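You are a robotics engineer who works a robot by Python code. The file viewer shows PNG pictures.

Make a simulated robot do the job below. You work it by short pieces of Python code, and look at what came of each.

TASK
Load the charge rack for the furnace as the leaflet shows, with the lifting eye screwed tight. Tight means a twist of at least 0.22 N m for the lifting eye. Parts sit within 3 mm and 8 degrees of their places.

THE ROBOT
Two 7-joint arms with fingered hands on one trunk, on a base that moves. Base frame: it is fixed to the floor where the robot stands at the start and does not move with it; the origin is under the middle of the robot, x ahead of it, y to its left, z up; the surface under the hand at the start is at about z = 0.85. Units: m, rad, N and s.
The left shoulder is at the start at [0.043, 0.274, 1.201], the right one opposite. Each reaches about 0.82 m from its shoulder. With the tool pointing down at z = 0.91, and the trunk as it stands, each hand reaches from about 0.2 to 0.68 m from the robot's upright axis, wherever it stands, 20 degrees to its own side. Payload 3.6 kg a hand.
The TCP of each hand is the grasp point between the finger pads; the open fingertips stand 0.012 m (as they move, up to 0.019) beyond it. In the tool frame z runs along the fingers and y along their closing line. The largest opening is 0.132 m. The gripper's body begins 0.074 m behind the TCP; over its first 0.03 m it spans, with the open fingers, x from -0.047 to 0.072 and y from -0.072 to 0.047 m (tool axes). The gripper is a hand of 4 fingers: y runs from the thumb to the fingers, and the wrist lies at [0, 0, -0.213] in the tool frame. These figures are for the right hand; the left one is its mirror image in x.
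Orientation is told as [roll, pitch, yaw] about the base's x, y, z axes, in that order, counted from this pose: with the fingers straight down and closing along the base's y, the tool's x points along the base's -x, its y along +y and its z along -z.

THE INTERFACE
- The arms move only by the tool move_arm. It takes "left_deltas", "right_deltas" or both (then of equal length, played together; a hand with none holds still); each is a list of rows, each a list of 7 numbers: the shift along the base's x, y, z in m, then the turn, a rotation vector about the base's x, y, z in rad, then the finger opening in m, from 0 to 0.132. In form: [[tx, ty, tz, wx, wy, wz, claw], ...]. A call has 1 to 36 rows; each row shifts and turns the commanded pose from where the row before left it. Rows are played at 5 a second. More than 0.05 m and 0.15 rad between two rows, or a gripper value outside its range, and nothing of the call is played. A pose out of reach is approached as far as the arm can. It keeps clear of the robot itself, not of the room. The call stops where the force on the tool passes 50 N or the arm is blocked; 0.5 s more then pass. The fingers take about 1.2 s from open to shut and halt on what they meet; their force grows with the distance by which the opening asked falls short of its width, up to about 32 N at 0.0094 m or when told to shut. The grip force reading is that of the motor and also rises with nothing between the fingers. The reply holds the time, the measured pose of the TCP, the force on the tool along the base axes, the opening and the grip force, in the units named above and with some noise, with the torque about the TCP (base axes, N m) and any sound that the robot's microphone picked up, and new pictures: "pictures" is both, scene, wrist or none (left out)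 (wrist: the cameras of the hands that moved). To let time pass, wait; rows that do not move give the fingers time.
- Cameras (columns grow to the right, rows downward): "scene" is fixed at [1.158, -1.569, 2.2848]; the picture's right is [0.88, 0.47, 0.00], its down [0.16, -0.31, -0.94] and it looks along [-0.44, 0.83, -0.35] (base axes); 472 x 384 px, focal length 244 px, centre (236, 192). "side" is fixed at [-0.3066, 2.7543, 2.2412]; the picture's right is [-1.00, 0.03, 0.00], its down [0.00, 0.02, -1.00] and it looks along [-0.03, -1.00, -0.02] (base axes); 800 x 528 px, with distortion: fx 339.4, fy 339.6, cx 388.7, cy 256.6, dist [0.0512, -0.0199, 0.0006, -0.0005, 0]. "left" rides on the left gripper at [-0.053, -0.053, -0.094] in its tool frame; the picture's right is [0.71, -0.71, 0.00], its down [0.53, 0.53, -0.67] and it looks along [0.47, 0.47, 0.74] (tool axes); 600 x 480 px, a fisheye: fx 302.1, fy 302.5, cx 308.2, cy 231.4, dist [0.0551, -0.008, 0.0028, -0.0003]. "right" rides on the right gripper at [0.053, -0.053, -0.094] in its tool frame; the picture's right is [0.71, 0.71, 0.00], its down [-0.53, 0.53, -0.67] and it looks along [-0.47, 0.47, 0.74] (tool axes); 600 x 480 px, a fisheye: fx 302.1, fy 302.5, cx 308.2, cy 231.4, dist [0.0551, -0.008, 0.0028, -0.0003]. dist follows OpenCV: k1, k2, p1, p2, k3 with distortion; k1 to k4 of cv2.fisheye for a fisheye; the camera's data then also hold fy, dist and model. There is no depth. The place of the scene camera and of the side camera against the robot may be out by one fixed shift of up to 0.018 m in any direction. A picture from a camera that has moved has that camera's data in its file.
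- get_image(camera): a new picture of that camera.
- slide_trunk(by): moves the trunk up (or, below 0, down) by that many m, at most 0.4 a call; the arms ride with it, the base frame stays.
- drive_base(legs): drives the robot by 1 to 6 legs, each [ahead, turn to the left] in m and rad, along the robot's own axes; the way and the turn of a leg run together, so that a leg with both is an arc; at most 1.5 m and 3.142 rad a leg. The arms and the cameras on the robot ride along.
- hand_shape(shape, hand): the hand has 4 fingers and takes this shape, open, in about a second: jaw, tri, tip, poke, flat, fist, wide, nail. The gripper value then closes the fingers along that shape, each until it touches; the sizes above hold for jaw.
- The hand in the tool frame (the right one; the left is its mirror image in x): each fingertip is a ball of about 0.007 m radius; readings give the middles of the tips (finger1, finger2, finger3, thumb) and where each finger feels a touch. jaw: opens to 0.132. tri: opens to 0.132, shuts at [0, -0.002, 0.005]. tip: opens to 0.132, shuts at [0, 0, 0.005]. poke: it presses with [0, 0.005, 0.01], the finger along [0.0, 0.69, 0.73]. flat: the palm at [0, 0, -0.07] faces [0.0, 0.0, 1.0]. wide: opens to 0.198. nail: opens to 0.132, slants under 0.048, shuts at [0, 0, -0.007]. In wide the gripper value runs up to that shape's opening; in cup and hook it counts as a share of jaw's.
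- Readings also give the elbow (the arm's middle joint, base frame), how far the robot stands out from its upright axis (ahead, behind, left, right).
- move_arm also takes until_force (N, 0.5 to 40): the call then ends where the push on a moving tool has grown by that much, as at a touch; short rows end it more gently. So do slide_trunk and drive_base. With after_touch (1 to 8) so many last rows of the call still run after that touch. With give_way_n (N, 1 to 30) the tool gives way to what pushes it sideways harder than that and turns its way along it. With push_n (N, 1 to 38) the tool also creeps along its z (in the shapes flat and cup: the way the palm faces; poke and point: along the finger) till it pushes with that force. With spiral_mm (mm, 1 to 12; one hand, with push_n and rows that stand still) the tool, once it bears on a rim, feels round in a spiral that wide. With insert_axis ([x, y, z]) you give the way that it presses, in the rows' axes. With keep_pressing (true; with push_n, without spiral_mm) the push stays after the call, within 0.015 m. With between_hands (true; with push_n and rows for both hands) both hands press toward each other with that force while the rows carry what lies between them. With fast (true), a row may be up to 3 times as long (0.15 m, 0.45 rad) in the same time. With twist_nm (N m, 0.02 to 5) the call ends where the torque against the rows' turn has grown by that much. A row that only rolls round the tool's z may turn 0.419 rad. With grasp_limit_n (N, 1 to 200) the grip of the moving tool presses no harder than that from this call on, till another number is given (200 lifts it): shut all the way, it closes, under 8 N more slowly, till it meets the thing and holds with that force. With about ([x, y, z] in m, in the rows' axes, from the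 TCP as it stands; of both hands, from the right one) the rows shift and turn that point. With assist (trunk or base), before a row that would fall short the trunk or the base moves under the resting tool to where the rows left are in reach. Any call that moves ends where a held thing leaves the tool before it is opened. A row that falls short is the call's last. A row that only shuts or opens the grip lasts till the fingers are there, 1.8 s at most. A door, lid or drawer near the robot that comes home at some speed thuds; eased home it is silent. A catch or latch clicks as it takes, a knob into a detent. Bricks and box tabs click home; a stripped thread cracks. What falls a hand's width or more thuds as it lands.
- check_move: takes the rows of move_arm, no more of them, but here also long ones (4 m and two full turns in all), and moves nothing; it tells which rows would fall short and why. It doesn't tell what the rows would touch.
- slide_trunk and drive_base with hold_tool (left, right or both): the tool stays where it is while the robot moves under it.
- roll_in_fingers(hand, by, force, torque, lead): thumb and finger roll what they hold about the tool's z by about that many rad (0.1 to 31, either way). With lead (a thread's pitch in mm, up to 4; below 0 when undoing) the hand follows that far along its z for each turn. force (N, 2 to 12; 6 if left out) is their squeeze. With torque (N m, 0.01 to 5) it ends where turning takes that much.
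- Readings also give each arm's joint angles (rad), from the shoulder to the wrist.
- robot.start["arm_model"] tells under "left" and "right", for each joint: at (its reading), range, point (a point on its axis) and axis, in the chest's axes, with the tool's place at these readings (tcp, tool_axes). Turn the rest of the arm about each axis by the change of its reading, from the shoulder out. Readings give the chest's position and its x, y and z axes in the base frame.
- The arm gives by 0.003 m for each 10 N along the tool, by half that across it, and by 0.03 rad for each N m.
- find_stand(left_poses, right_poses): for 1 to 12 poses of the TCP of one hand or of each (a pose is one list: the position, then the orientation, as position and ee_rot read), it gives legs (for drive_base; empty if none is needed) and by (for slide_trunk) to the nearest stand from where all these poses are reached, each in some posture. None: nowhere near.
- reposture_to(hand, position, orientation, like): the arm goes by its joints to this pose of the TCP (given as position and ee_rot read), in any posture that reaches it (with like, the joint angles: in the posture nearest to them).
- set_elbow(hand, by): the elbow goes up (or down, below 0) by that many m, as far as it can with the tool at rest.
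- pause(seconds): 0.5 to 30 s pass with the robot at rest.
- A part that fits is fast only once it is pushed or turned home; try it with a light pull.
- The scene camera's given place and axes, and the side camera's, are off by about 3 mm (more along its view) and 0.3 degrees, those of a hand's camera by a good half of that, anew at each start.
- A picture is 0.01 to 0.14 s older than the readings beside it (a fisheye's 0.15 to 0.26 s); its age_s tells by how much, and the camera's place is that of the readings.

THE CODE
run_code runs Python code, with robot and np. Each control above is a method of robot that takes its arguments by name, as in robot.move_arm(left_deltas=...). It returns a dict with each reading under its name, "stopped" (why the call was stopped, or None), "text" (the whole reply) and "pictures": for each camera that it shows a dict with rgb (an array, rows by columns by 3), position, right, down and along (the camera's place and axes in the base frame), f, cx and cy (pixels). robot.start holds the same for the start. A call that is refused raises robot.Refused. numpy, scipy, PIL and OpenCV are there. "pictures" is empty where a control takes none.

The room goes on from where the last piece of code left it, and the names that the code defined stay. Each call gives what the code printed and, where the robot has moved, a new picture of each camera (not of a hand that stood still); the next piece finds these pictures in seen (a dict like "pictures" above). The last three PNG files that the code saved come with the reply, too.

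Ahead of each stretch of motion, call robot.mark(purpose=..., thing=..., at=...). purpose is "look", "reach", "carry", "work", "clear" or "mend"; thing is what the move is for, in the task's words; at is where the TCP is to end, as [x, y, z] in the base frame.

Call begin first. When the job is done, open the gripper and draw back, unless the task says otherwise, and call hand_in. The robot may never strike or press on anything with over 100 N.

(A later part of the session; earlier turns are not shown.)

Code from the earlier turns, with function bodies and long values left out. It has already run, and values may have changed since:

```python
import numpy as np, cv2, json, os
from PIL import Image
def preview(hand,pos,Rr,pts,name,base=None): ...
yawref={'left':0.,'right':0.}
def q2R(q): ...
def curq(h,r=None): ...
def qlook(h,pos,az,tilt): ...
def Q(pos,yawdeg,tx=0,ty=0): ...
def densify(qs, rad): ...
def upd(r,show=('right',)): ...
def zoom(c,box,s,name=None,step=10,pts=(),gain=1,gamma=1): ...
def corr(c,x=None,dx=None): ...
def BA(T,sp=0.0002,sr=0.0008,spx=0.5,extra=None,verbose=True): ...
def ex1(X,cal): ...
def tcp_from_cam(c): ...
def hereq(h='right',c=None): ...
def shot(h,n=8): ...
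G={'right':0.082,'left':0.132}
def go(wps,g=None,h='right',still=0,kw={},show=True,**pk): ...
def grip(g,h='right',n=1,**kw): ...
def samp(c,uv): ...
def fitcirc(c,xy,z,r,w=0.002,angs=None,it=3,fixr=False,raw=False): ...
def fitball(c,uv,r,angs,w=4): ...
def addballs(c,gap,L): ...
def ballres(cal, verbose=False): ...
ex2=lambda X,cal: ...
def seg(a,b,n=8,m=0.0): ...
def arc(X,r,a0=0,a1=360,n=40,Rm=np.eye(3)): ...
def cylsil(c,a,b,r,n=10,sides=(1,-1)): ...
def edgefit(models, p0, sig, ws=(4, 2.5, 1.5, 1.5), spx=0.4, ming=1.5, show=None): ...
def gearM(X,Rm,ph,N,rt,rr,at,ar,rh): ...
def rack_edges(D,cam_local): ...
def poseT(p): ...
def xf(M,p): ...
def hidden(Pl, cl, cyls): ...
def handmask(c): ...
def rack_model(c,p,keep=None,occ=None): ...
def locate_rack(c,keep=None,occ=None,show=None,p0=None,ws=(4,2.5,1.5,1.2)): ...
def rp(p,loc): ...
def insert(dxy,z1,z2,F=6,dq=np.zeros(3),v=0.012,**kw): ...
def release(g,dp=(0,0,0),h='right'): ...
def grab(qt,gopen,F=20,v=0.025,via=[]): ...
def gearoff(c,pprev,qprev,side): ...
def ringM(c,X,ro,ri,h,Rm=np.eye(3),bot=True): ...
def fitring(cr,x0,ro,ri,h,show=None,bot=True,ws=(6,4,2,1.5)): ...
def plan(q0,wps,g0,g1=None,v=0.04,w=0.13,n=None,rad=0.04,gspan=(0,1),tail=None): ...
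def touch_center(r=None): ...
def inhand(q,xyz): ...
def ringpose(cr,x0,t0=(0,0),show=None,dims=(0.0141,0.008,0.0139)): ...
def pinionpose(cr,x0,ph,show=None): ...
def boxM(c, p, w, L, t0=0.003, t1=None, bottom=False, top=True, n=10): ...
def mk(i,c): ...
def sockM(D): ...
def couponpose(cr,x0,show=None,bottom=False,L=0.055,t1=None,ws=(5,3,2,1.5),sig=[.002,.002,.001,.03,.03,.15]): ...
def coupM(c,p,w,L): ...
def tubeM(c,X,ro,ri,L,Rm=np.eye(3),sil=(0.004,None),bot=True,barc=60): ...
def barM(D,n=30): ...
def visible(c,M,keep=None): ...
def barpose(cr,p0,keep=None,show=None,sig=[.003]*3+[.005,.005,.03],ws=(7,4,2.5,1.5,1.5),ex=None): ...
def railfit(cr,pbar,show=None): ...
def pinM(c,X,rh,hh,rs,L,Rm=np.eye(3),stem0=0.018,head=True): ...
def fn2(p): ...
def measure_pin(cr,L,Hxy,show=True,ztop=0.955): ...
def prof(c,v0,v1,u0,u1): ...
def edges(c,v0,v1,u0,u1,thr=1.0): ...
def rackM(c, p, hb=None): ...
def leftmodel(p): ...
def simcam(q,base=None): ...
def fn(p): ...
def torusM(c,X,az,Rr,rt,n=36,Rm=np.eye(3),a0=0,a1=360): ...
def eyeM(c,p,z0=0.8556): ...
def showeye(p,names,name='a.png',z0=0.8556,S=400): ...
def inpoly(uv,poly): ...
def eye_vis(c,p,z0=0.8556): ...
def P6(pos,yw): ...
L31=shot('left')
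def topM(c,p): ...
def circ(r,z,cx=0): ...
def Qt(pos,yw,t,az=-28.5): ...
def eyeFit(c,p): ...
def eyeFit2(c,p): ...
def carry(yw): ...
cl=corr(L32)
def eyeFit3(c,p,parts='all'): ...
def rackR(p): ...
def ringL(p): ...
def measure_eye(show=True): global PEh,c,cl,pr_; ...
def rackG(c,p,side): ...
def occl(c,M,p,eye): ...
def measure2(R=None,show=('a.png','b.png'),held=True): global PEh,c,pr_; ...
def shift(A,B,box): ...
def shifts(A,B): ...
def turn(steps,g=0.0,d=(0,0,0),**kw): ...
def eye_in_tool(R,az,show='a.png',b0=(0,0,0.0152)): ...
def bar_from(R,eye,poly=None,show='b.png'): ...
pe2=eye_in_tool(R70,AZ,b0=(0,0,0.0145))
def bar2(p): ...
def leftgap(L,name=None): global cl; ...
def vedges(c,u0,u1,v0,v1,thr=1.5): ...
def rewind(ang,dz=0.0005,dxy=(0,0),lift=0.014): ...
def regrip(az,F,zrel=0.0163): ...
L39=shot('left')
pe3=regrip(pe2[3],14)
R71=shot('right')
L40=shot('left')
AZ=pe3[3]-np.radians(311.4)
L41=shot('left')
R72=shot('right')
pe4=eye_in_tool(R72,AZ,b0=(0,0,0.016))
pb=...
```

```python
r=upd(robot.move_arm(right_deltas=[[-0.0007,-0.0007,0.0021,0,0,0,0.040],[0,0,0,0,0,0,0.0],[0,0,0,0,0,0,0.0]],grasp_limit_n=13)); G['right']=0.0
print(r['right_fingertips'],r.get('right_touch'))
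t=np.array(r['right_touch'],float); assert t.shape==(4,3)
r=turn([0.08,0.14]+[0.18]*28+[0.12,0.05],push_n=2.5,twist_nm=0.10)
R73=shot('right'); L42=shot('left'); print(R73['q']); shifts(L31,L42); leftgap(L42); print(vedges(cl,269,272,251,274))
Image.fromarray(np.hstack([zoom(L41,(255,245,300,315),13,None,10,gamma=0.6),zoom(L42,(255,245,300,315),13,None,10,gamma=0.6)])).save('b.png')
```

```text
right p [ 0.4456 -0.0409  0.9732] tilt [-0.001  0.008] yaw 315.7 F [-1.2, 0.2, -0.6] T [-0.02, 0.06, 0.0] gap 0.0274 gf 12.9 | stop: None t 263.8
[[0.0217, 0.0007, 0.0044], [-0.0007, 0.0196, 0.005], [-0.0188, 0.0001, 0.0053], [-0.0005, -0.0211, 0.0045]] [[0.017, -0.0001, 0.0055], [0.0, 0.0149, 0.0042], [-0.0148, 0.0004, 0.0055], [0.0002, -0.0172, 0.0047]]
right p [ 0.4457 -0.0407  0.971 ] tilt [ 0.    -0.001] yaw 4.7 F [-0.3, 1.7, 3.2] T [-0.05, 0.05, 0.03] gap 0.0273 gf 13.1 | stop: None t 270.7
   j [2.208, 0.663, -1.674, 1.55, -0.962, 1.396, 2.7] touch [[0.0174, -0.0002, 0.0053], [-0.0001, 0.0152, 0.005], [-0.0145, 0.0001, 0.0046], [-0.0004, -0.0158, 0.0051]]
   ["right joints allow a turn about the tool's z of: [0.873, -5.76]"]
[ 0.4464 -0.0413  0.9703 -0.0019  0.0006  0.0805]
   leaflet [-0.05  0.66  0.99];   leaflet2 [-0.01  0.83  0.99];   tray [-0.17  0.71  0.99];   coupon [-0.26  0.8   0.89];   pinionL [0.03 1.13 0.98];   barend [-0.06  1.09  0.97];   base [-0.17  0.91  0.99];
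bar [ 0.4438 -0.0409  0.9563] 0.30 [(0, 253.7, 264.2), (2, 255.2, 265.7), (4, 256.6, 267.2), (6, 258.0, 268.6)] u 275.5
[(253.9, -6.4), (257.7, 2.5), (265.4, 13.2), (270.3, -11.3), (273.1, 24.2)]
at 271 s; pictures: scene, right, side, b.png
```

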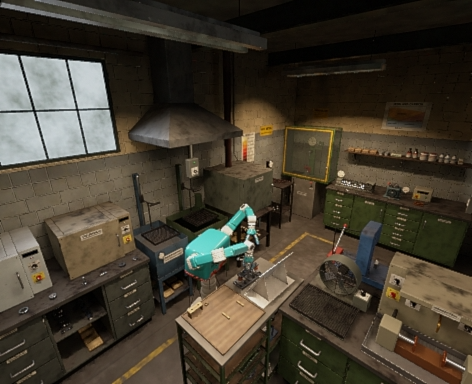

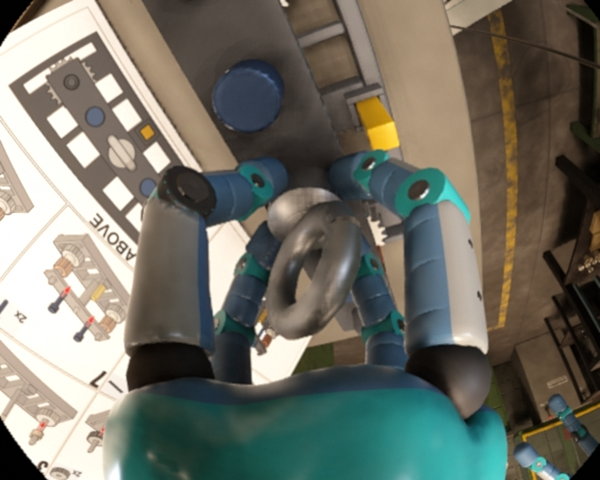

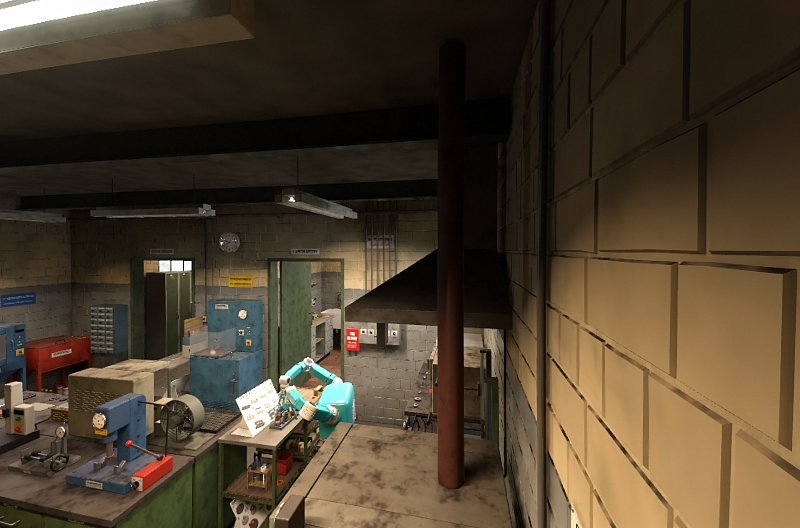

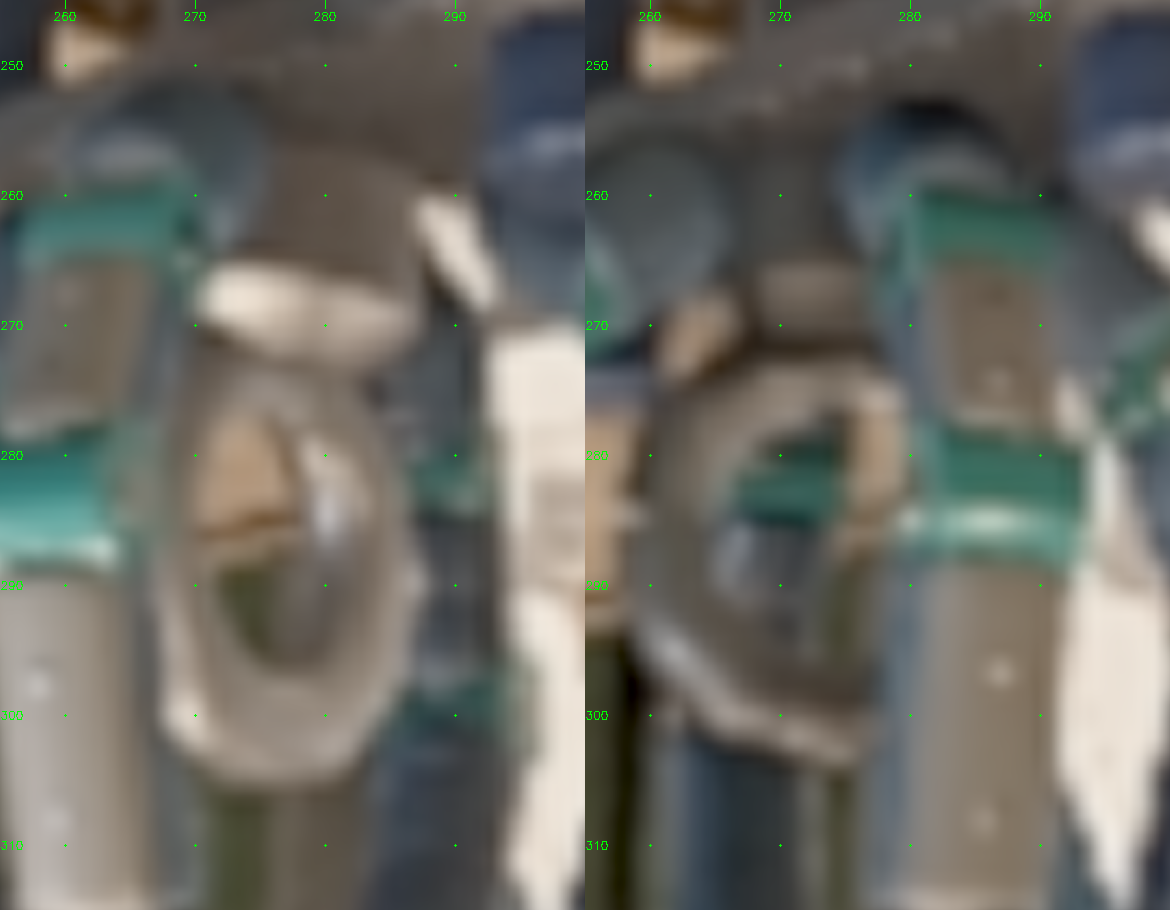

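```python
AZ=pe4[3]-np.radians(311.0)
rewind(np.radians(311.5),dz=0.002)
L43=shot('left'); leftgap(L43); print(vedges(cl,276,280,251,274))
pe5=regrip(AZ,14,zrel=0.0165)
r=turn([0.08,0.13]+[0.165]*33+[0.1],push_n=2.0,twist_nm=0.10)
R74=shot('right'); L44=shot('left'); print(R74['q']); shifts(L31,L44); leftgap(L44); print(vedges(cl,269,272,251,274))
zoom(L44,(215,200,355,325),8,'b.png',10,gamma=0.7)
```

```text
right p [ 0.4451 -0.0417  0.9715] tilt [-0.002  0.006] yaw 316.3 F [0.0, 0.3, 0.4] T [0.04, -0.01, 0.04] gap 0.0431 gf 0.0 | stop: None t 275.4
   j [1.857, 0.607, -1.157, 1.541, -1.309, 1.751, -2.581] None
   []
bar [ 0.4439 -0.0413  0.9561] 0.30 [(0, 253.7, 264.2), (2, 255.1, 265.7), (4, 256.6, 267.1), (6, 258.0, 268.6)] u 275.4
[(251.8, -3.3), (255.3, 4.4), (265.5, 13.2), (268.1, -2.5), (270.5, -8.9), (273.0, 25.9)]
eye [  0.4469  -0.0402   0.9552 -18.5689] az -1063.9 sd [0.11 0.03 0.15 3.47] 0.30 eye - tcp (mm) [  0.7   0.3 -16. ]
right p [ 0.4456 -0.0419  0.9713] tilt [-0.002  0.007] yaw 316.5 F [-0.8, -0.8, -1.3] T [-0.03, -0.02, 0.05] gap 0.0289 gf 9.5 | stop: None t 276.9
   touch [[0.0176, 0.0009, 0.0045], [-0.0001, 0.0153, 0.0053], [-0.0145, 0.0004, 0.0038], [0.0003, -0.0166, 0.0051]]
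right p [ 0.444  -0.0392  0.9699] tilt [-0.002 -0.007] yaw 85.3 F [-1.7, 0.2, 1.5] T [-0.01, -0.05, -0.12] gap 0.0278 gf 14.4 | stop: stopped in row 27 (right hand): the torque grew by the amount asked; the commanded pose is now the measured one t 282.7
   j [2.107, 0.667, -1.525, 1.56, -1.072, 1.484, 1.361] touch [[0.0167, 0.0007, 0.0048], [-0.0002, 0.0155, 0.0048], [-0.0142, 0.0005, 0.0039], [-0.0002, -0.0164, 0.0056]]
   ["right joints allow a turn about the tool's z of: [2.269, -4.363]", 'stopped in row 27 (right hand): the torque grew by the amount asked; the commanded pose is now the measured one']
[ 0.4448 -0.04    0.968  -0.0002 -0.0078  1.4885]
   leaflet [-0.    1.07  0.99];   leaflet2 [0.09 1.15 1.  ];   tray [-0.16  0.97  0.99];   coupon [-0.4   1.18  0.88];   pinionL [-0.    1.41  0.97];   barend [-0.05  1.35  0.97];   base [-0.15  1.12  0.99];
bar [ 0.4435 -0.0412  0.9562] 0.30 [(0, 254.0, 264.5), (2, 255.5, 266.0), (4, 256.9, 267.5), (6, 258.3, 269.0)] u 275.5
[(253.0, -6.5), (257.6, 3.4), (264.6, 24.2), (268.1, -23.7), (271.0, 6.0)]
at 283 s; pictures: scene, right, side, a.png, b.png
```

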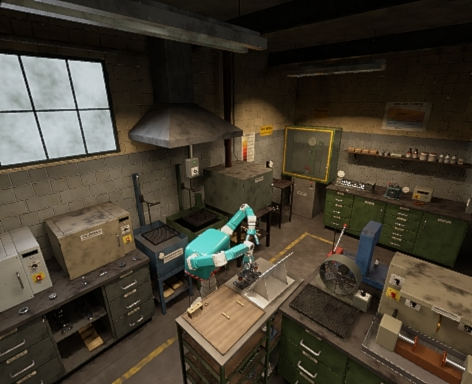

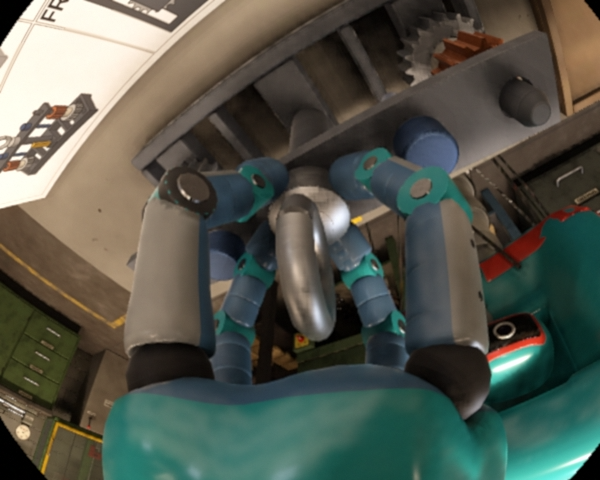

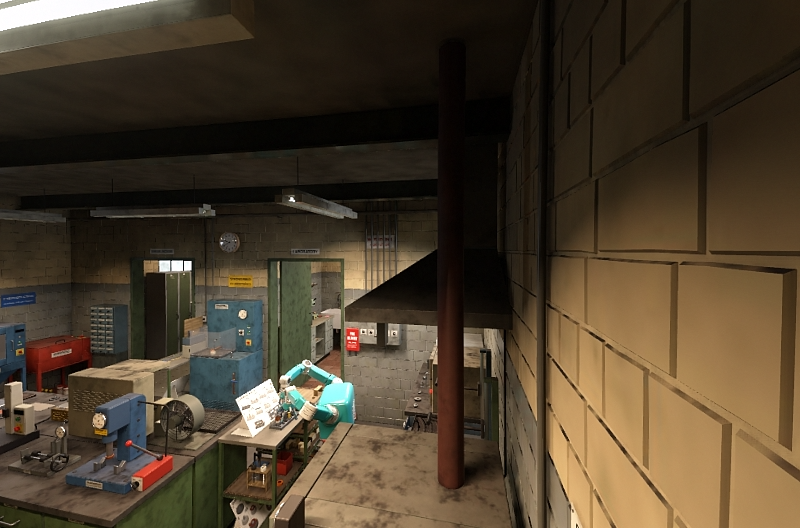

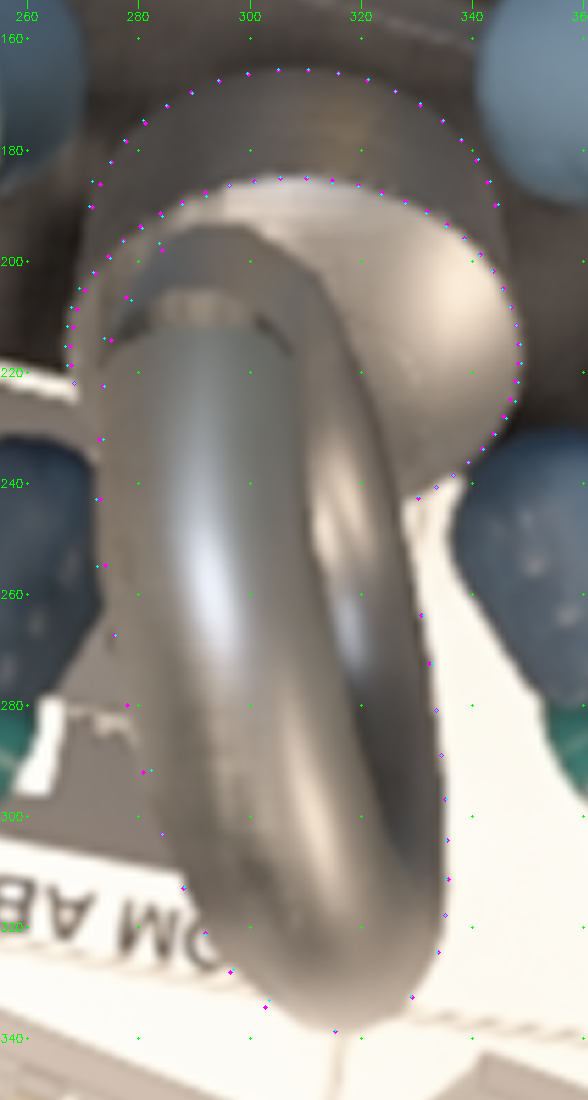

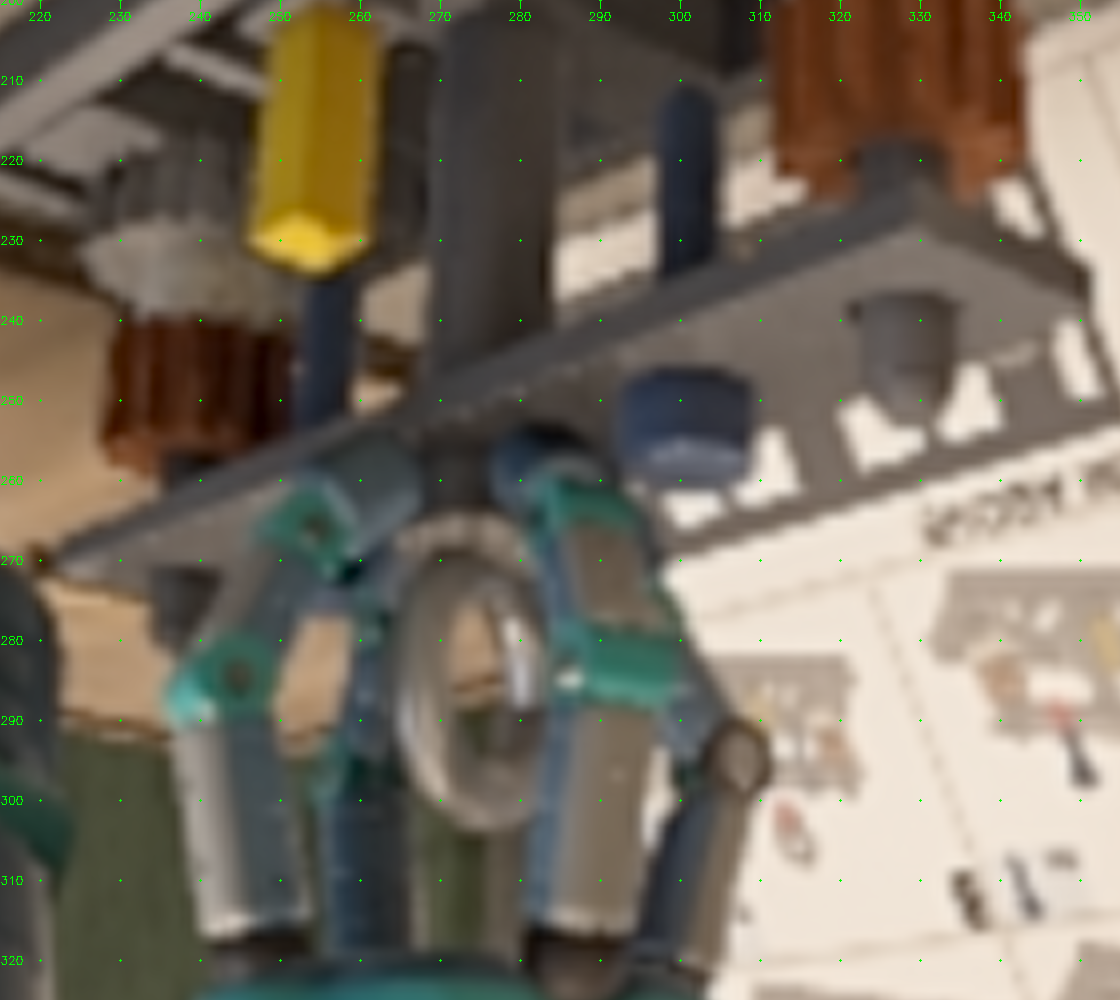

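```python
pe6=eye_in_tool(R74,pe5[3]-np.radians(240),b0=(0,0,0.015),show=None)
rows=[[0,0,0,0,0,0,0.037],[0,0,0.0012,0,0,0.13,0.038],[0,0,0.0008,0,0,0.14,0.040],[0,0,0,0,0,0.3,0.042],[0,0,0,0,0,0.2,0.042],[0,0,0,0,0,0.1,0.042],[0,0,0,0,0,0,0.042],[0,0,0,0,0,0,0.042]]
r=upd(robot.move_arm(right_deltas=rows)); G['right']=0.042; print(r.get('right_touch'))
R75=shot('right'); pe7=eye_in_tool(R75,pe6[3],b0=(0,0,0.016)); print('ring az',np.degrees(pe6[3])%180,np.degrees(pe7[3])%180)
L45=shot('left'); shifts(L31,L45); leftgap(L45); print(vedges(cl,274,278,251,274))
zoom(L45,(215,200,355,325),8,'b.png',10,gamma=0.7)
```

```text
eye [  0.4441  -0.0401   0.9529 -22.7878] az -1305.6 sd [0.09 0.1  0.19 3.02] 0.30 eye - tcp (mm) [ -0.7  -0.  -15.1]
right p [ 0.4431 -0.04    0.9712] tilt [ 0.004 -0.002] yaw 135.4 F [0.1, 0.3, 0.2] T [0.02, 0.0, -0.01] gap 0.0413 gf 0.0 | stop: None t 285.1
None
eye [  0.4428  -0.0411   0.9563 -22.7642] az -1304.3 sd [0.12 0.04 0.16 4.93] 0.35 eye - tcp (mm) [ -0.7  -0.4 -14.7]
ring az 134.355957260703 135.7069151051162
   leaflet [-0.2   1.14  0.99];   leaflet2 [-0.12  1.26  1.  ];   tray [-0.23  1.03  0.99];   coupon [-0.49  1.26  0.9 ];   pinionL [-0.13  1.47  0.97];   barend [-0.15  1.55  0.97];   base [-0.45  1.28  0.99];
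bar [ 0.4437 -0.0408  0.9563] 0.20 [(0, 254.1, 264.6), (2, 255.5, 266.1), (4, 257.0, 267.6), (6, 258.4, 269.0)] u 275.3
[(255.0, 3.3), (264.6, 45.2), (269.2, -25.8), (272.4, 12.6)]
at 285 s; pictures: scene, right, side, a.png, b.png
```

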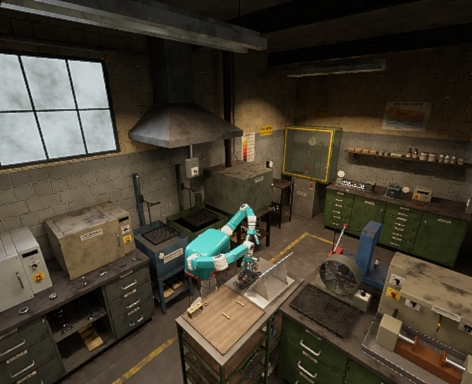

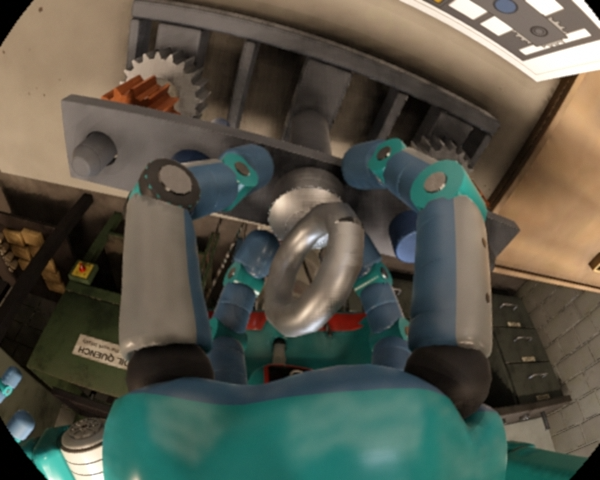

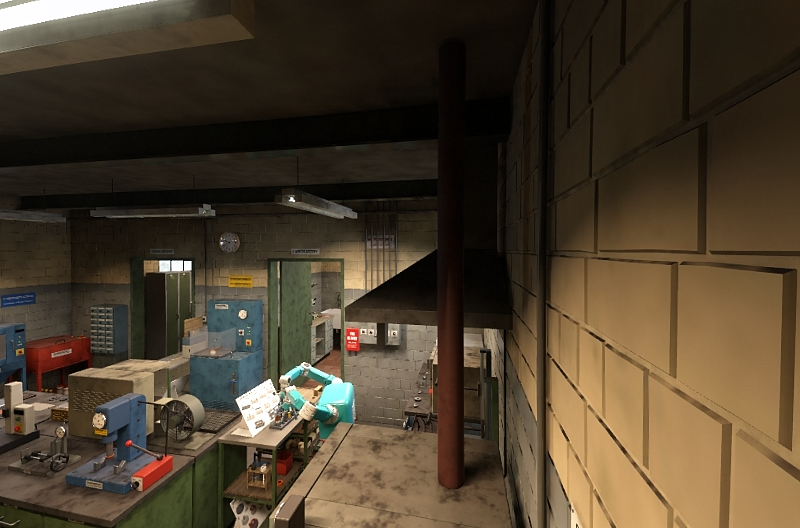

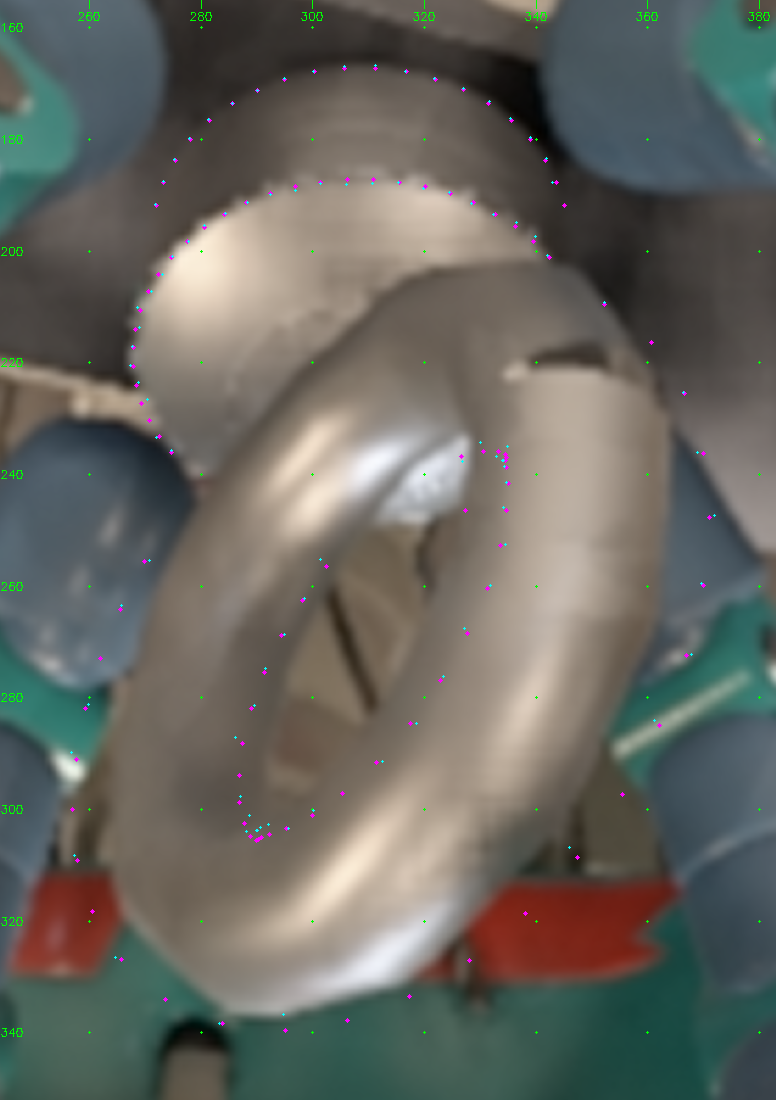

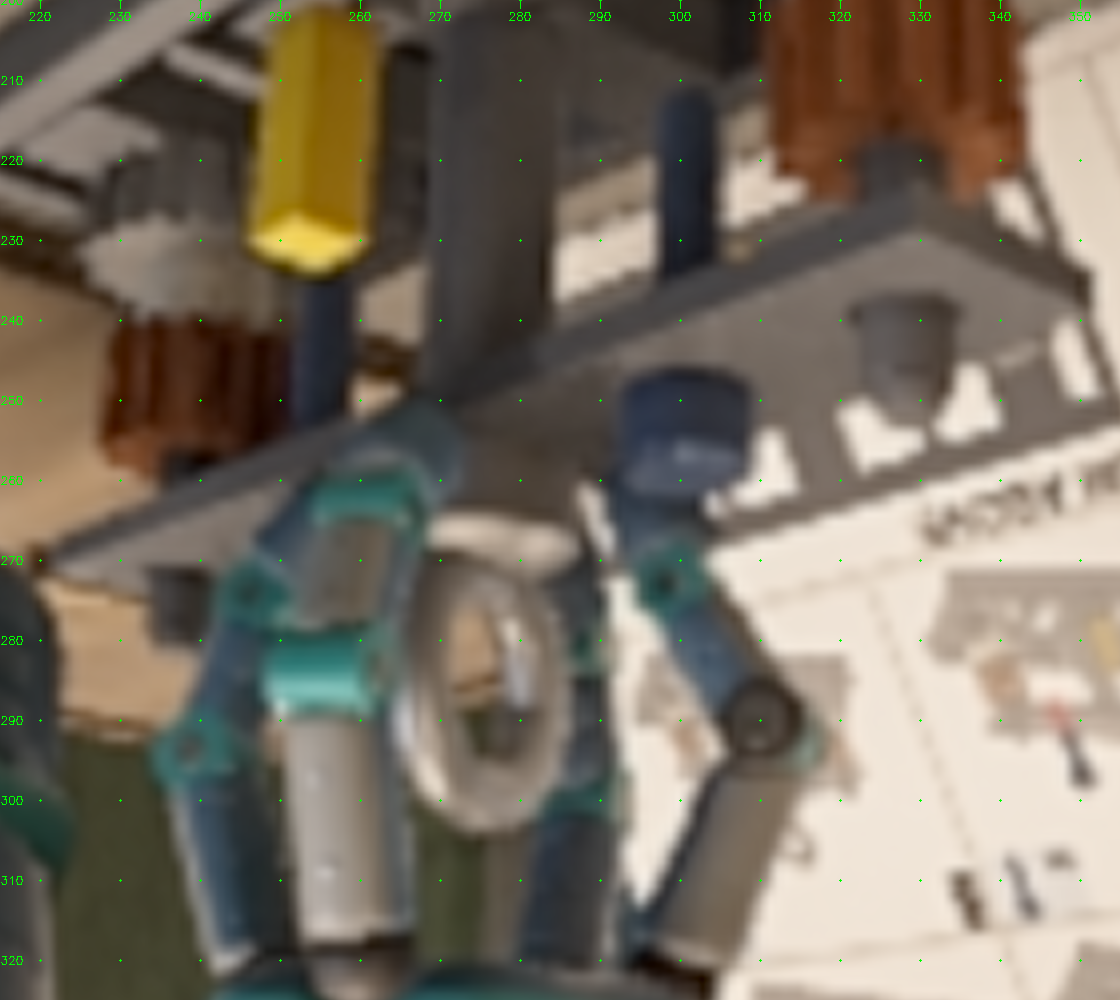

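```python
pe7=eye_in_tool(R75,np.radians(144),b0=(0,0,0.016)); d=pe7[:3]-R75['q'][:3]
dd=np.r_[0.6*d[:2],np.clip(d[2]+0.0158,-0.0005,0.001)]; print(dd)
r=upd(robot.move_arm(right_deltas=[[*map(float,dd),0,0,0,0.039],[0,0,0,0,0,0,0.0],[0,0,0,0,0,0,0.0],[0,0,0,0,0,0,0.0]],grasp_limit_n=22)); G['right']=0.0
print(r['right_fingertips'],r.get('right_touch'))
t=np.array(r['right_touch'],float); assert t.shape==(4,3)
r=turn([0.025]*30,push_n=4,twist_nm=0.29)
R76=shot('right'); L46=shot('left'); shifts(L31,L46)
pe8=eye_in_tool(R76,pe7[3]-0.1,b0=(0,0,0.015)); print('ring az',np.degrees(pe7[3])%180,np.degrees(pe8[3])%180)
zoom(L46,(215,200,355,325),8,'b.png',10,gamma=0.7)
```

```text
eye [ 0.4418 -0.041   0.9546  2.5044] az 143.5 sd [0.11 0.04 0.13 3.79] 0.39 eye - tcp (mm) [ -1.7  -0.3 -16.4]
[-0.001  -0.0002 -0.0005]
right p [ 0.4438 -0.0407  0.9704] tilt [ 0.004 -0.002] yaw 135.2 F [-0.7, 0.5, -0.4] T [0.0, -0.03, -0.04] gap 0.0276 gf 21.8 | stop: None t 286.6
[[0.0201, 0.0001, 0.0042], [0.0006, 0.0182, 0.0047], [-0.0175, 0.0004, 0.0051], [-0.0007, -0.019, 0.0053]] [[0.0177, -0.0001, 0.005], [0.0002, 0.0157, 0.0043], [-0.0155, 0.0003, 0.0048], [0.0007, -0.015, 0.0049]]
right p [ 0.4438 -0.0406  0.9702] tilt [ 0.006 -0.008] yaw 122.8 F [1.3, 1.1, 2.3] T [0.0, -0.02, 0.2] gap 0.0278 gf 22.3 | stop: stopped in row 10 (right hand): the torque grew by the amount asked; the commanded pose is now the measured one t 291.4
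   j [2.032, 0.667, -1.419, 1.567, -1.143, 1.548, 0.742] touch [[0.0168, -0.0005, 0.0043], [0.0001, 0.0156, 0.0044], [-0.0145, -0.0001, 0.0052], [0.0001, -0.0161, 0.0051]]
   ["right joints allow a turn about the tool's z of: [2.967, -3.84]", 'stopped in row 10 (right hand): the torque grew by the amount asked; the commanded pose is now the measured one']
   leaflet [-0.26  1.21  0.99];   leaflet2 [-0.2   1.35  1.  ];   tray [-0.25  1.1   0.99];   coupon [-0.55  1.33  0.9 ];   pinionL [-0.22  1.56  0.96];   barend [-0.17  1.65  0.96];   base [-0.55  1.42  0.99];
eye [ 0.4437 -0.0408  0.9544  2.3296] az 133.5 sd [0.11 0.04 0.13 3.09] 0.33 eye - tcp (mm) [ -1.5  -0.1 -15.6]
ring az 143.48993146361664 133.47804548200696
at 291 s; pictures: scene, right, side, a.png, b.png
```

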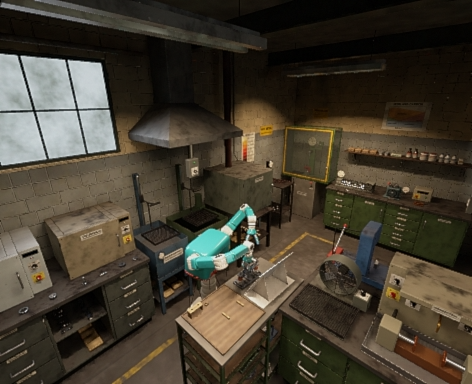

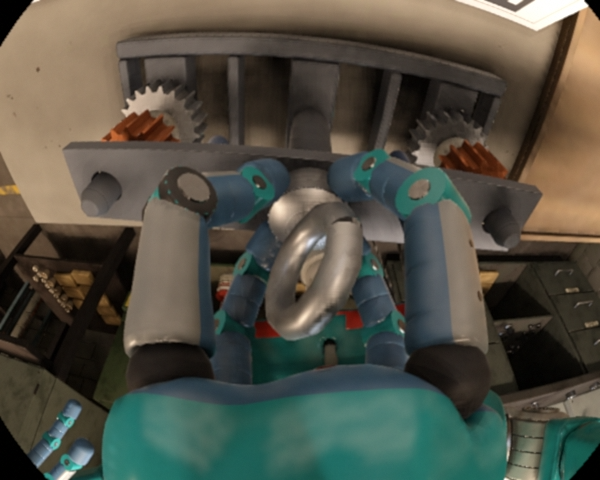

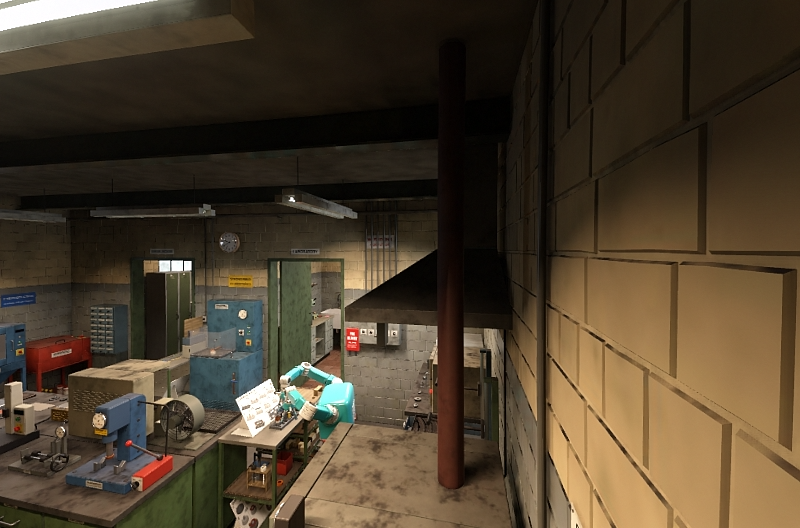

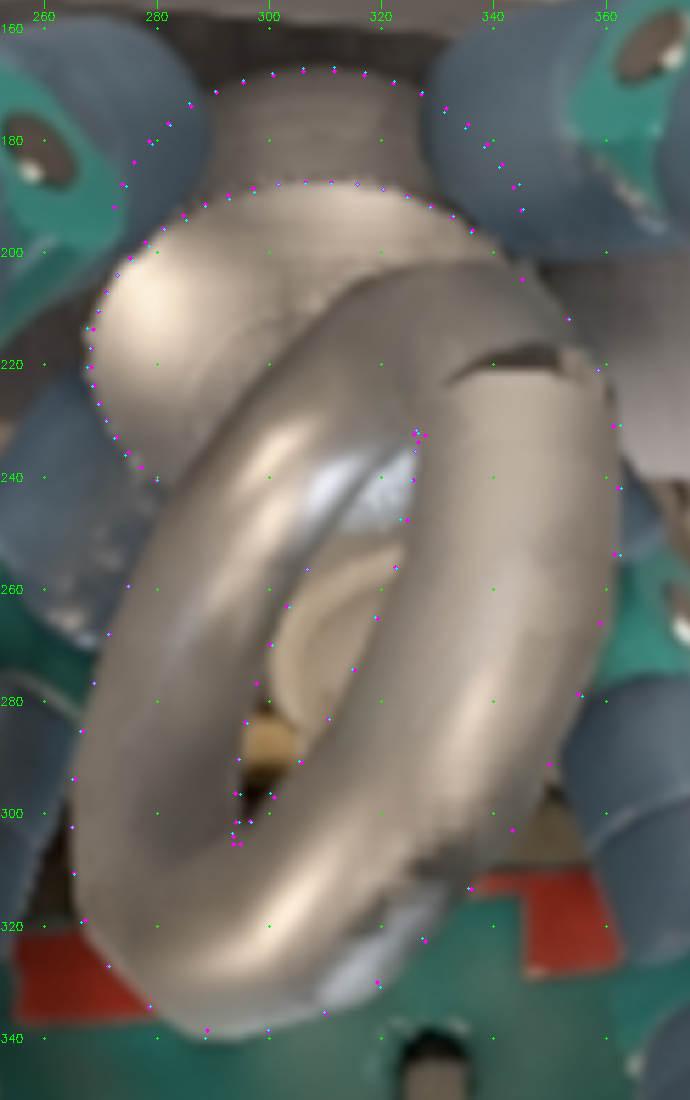

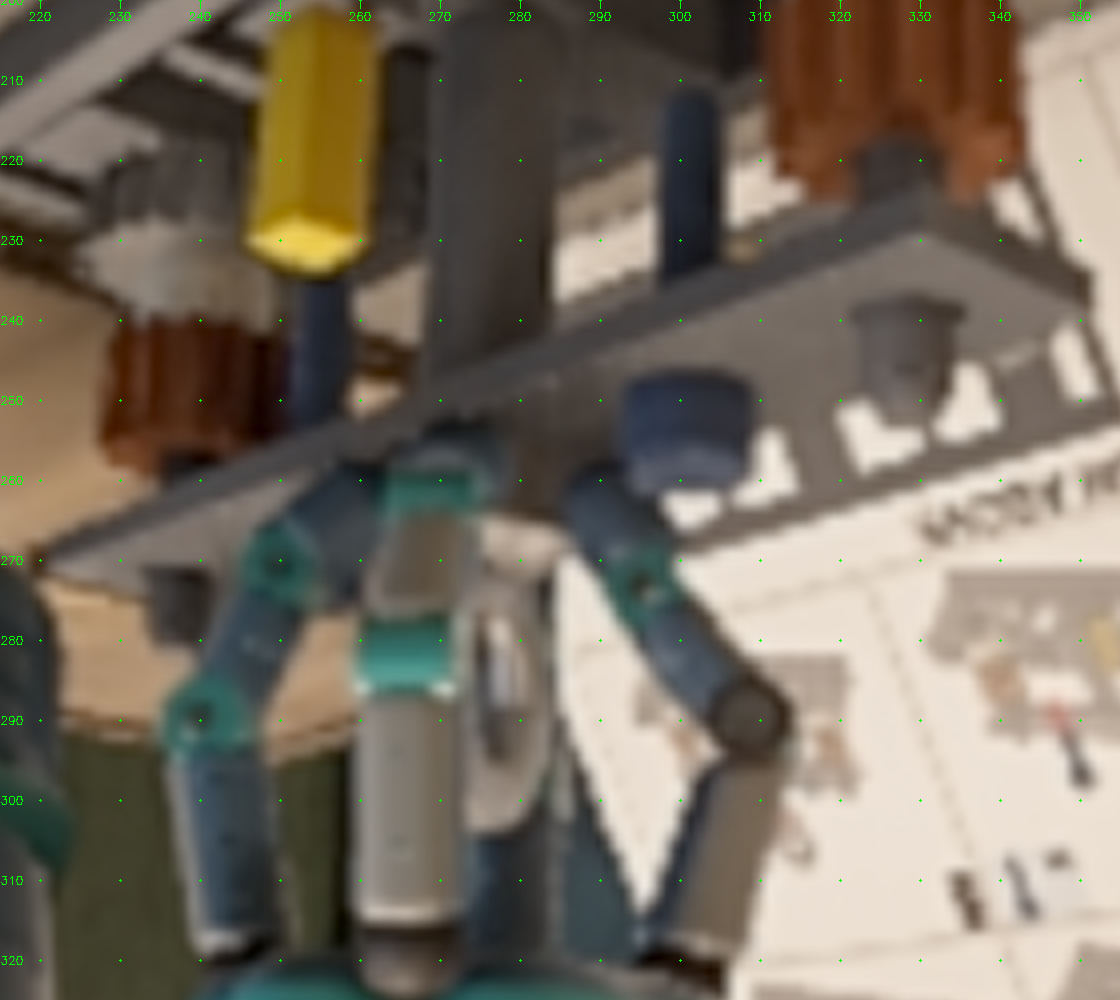

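```python
r=turn([0.022,0.022,0.022,0,0,0],twist_nm=0.22)
R77=shot('right'); L47=shot('left'); shifts(L31,L47)
pe9=eye_in_tool(R77,pe8[3]-0.04,b0=(0,0,0.015),show=None); print('ring az',np.degrees(pe8[3])%180,np.degrees(pe9[3])%180)
print([l for l in r['text'].split('\n') if 'right' in l and ('force' in l or 'torque' in l)])
```

```text
right p [ 0.4438 -0.0406  0.9701] tilt [ 0.005 -0.007] yaw 119.1 F [1.5, 0.7, 2.7] T [-0.01, -0.04, 0.31] gap 0.0279 gf 22.2 | stop: None t 293.5
   j [2.037, 0.667, -1.428, 1.569, -1.14, 1.543, 0.806] touch [[0.017, -0.0001, 0.0038], [0.0002, 0.0157, 0.0053], [-0.0151, -0.0004, 0.0048], [-0.0002, -0.0156, 0.0055]]
   ["right joints allow a turn about the tool's z of: [2.967, -3.84]"]
   leaflet [-0.24  1.14  0.99];   leaflet2 [-0.19  1.31  1.  ];   tray [-0.21  1.05  0.99];   coupon [-0.51  1.27  0.9 ];   pinionL [-0.22  1.54  0.96];   barend [-0.13  1.61  0.96];   base [-0.48  1.35  0.99];
eye [ 0.4439 -0.0396  0.9546  2.2791] az 130.6 sd [0.12 0.05 0.15 3.2 ] 0.42 eye - tcp (mm) [ -1.   -0.1 -14.9]
ring az 133.47804548200696 130.58415656771544
['right_wrist_force: [1.5, 0.7, 2.7]', 'right_mean force: [0.74, 1.63, 2.58]', 'right_torque: [-0.01, -0.04, 0.31]', 'right_grasp_force: 22.2']
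at 294 s; pictures: scene, right, side
```

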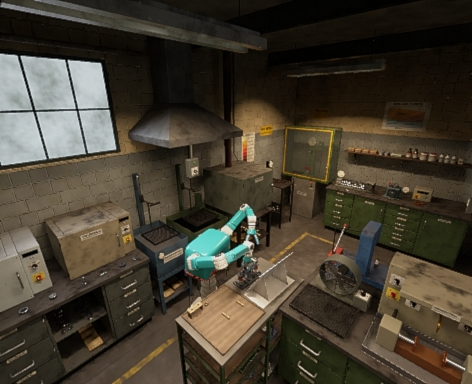

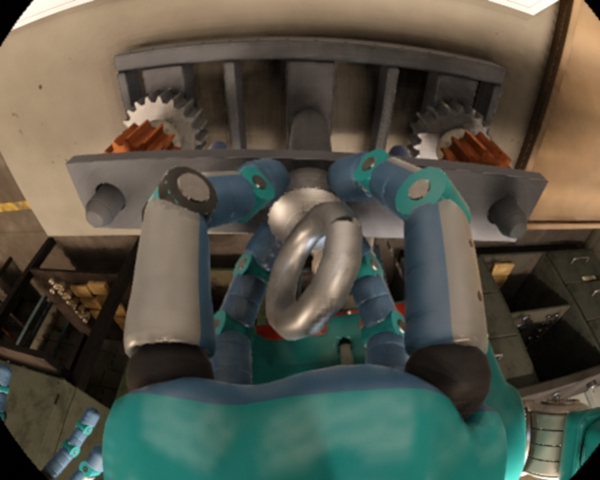

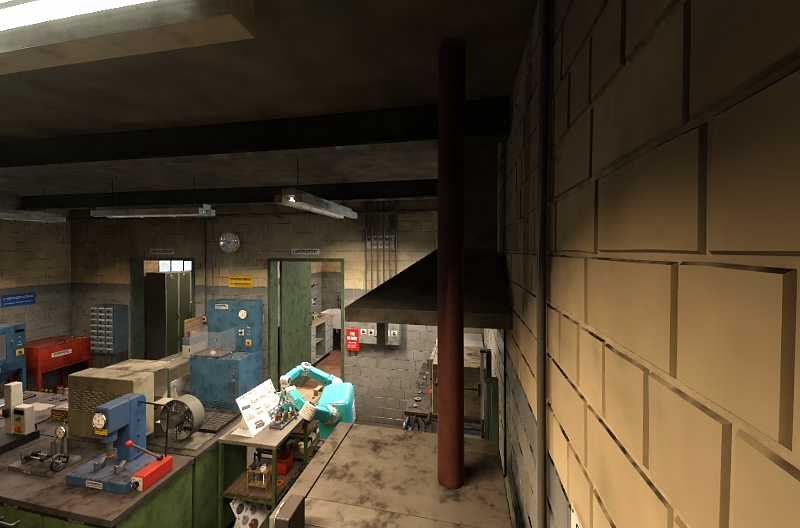

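```python
robot.mark(purpose='clear',thing='lifting eye',at=[0.37,-0.22,1.11])
rows=[[0,0,0,0,0,0,0.042],[0,0,0.002,0,0,0,0.058],[0,0,0.003,0,0,0,0.074],[0,0,0.008,0,0,0,0.088],[0,0,0.018,0,0,0,0.102],[0,0,0.025,0,0,0,0.116],[0,0,0.022,0,0,0,0.128],[0,0,0.010,0,0,0,0.132],[0,0,0.003,0,0,0,0.132],[0,0,0,0,0,0,0.132]]
tx=robot.check_move(right_deltas=rows)['text']; assert tx.startswith('every'),tx
r=upd(robot.move_arm(right_deltas=rows)); G['right']=0.132
print([l for l in r['text'].split('\n') if not l.startswith(('left','right_','right j','clock','chest','stands','robot x','trunk'))])
R78=shot('right'); L48=shot('left'); shifts(L31,L48); leftgap(L48); print(vedges(cl,274,278,251,274))
pe10=eye_in_tool(R78,pe9[3],b0=(0,0,0.106),show='c.png'); print('ring az',np.degrees(pe10[3])%180)
zoom(corr(R78),(150,30,470,230),3.6,'a.png',0,gamma=0.75)
zoom(L48,(200,130,380,320),6,'b.png',0,gamma=0.7)
```

```text
right p [ 0.4442 -0.0425  1.0607] tilt [ 0.003 -0.006] yaw 118.6 F [-0.1, 0.3, -0.1] T [-0.04, 0.01, 0.02] gap 0.132 gf 0.1 | stop: None t 296.6
[]
   leaflet [-0.25  1.2   1.  ];   leaflet2 [-0.19  1.44  0.99];   tray [-0.3   1.02  0.99];   coupon [-0.46  1.23  0.91];   pinionL [-0.25  1.55  0.96];   barend [-0.17  1.7   0.95];   base [-0.43  1.34  0.99];
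bar [ 0.4432 -0.0405  0.957 ] 0.18 [(0, 254.3, 264.8), (2, 255.7, 266.3), (4, 257.2, 267.8), (6, 258.6, 269.2)] u 275.2
[(251.8, -3.6), (254.1, -3.2), (257.0, 2.6), (264.6, 43.6), (268.4, -30.8), (272.6, 7.2)]
eye [ 0.4432 -0.0418  0.9519  2.2852] az 130.9 sd [0.19 0.08 0.51 5.1 ] 0.22 eye - tcp (mm) [  -1.4    1.1 -108.2]
ring az 130.9307115290913
at 297 s; pictures: scene, right, side, c.png, a.png, b.png
```

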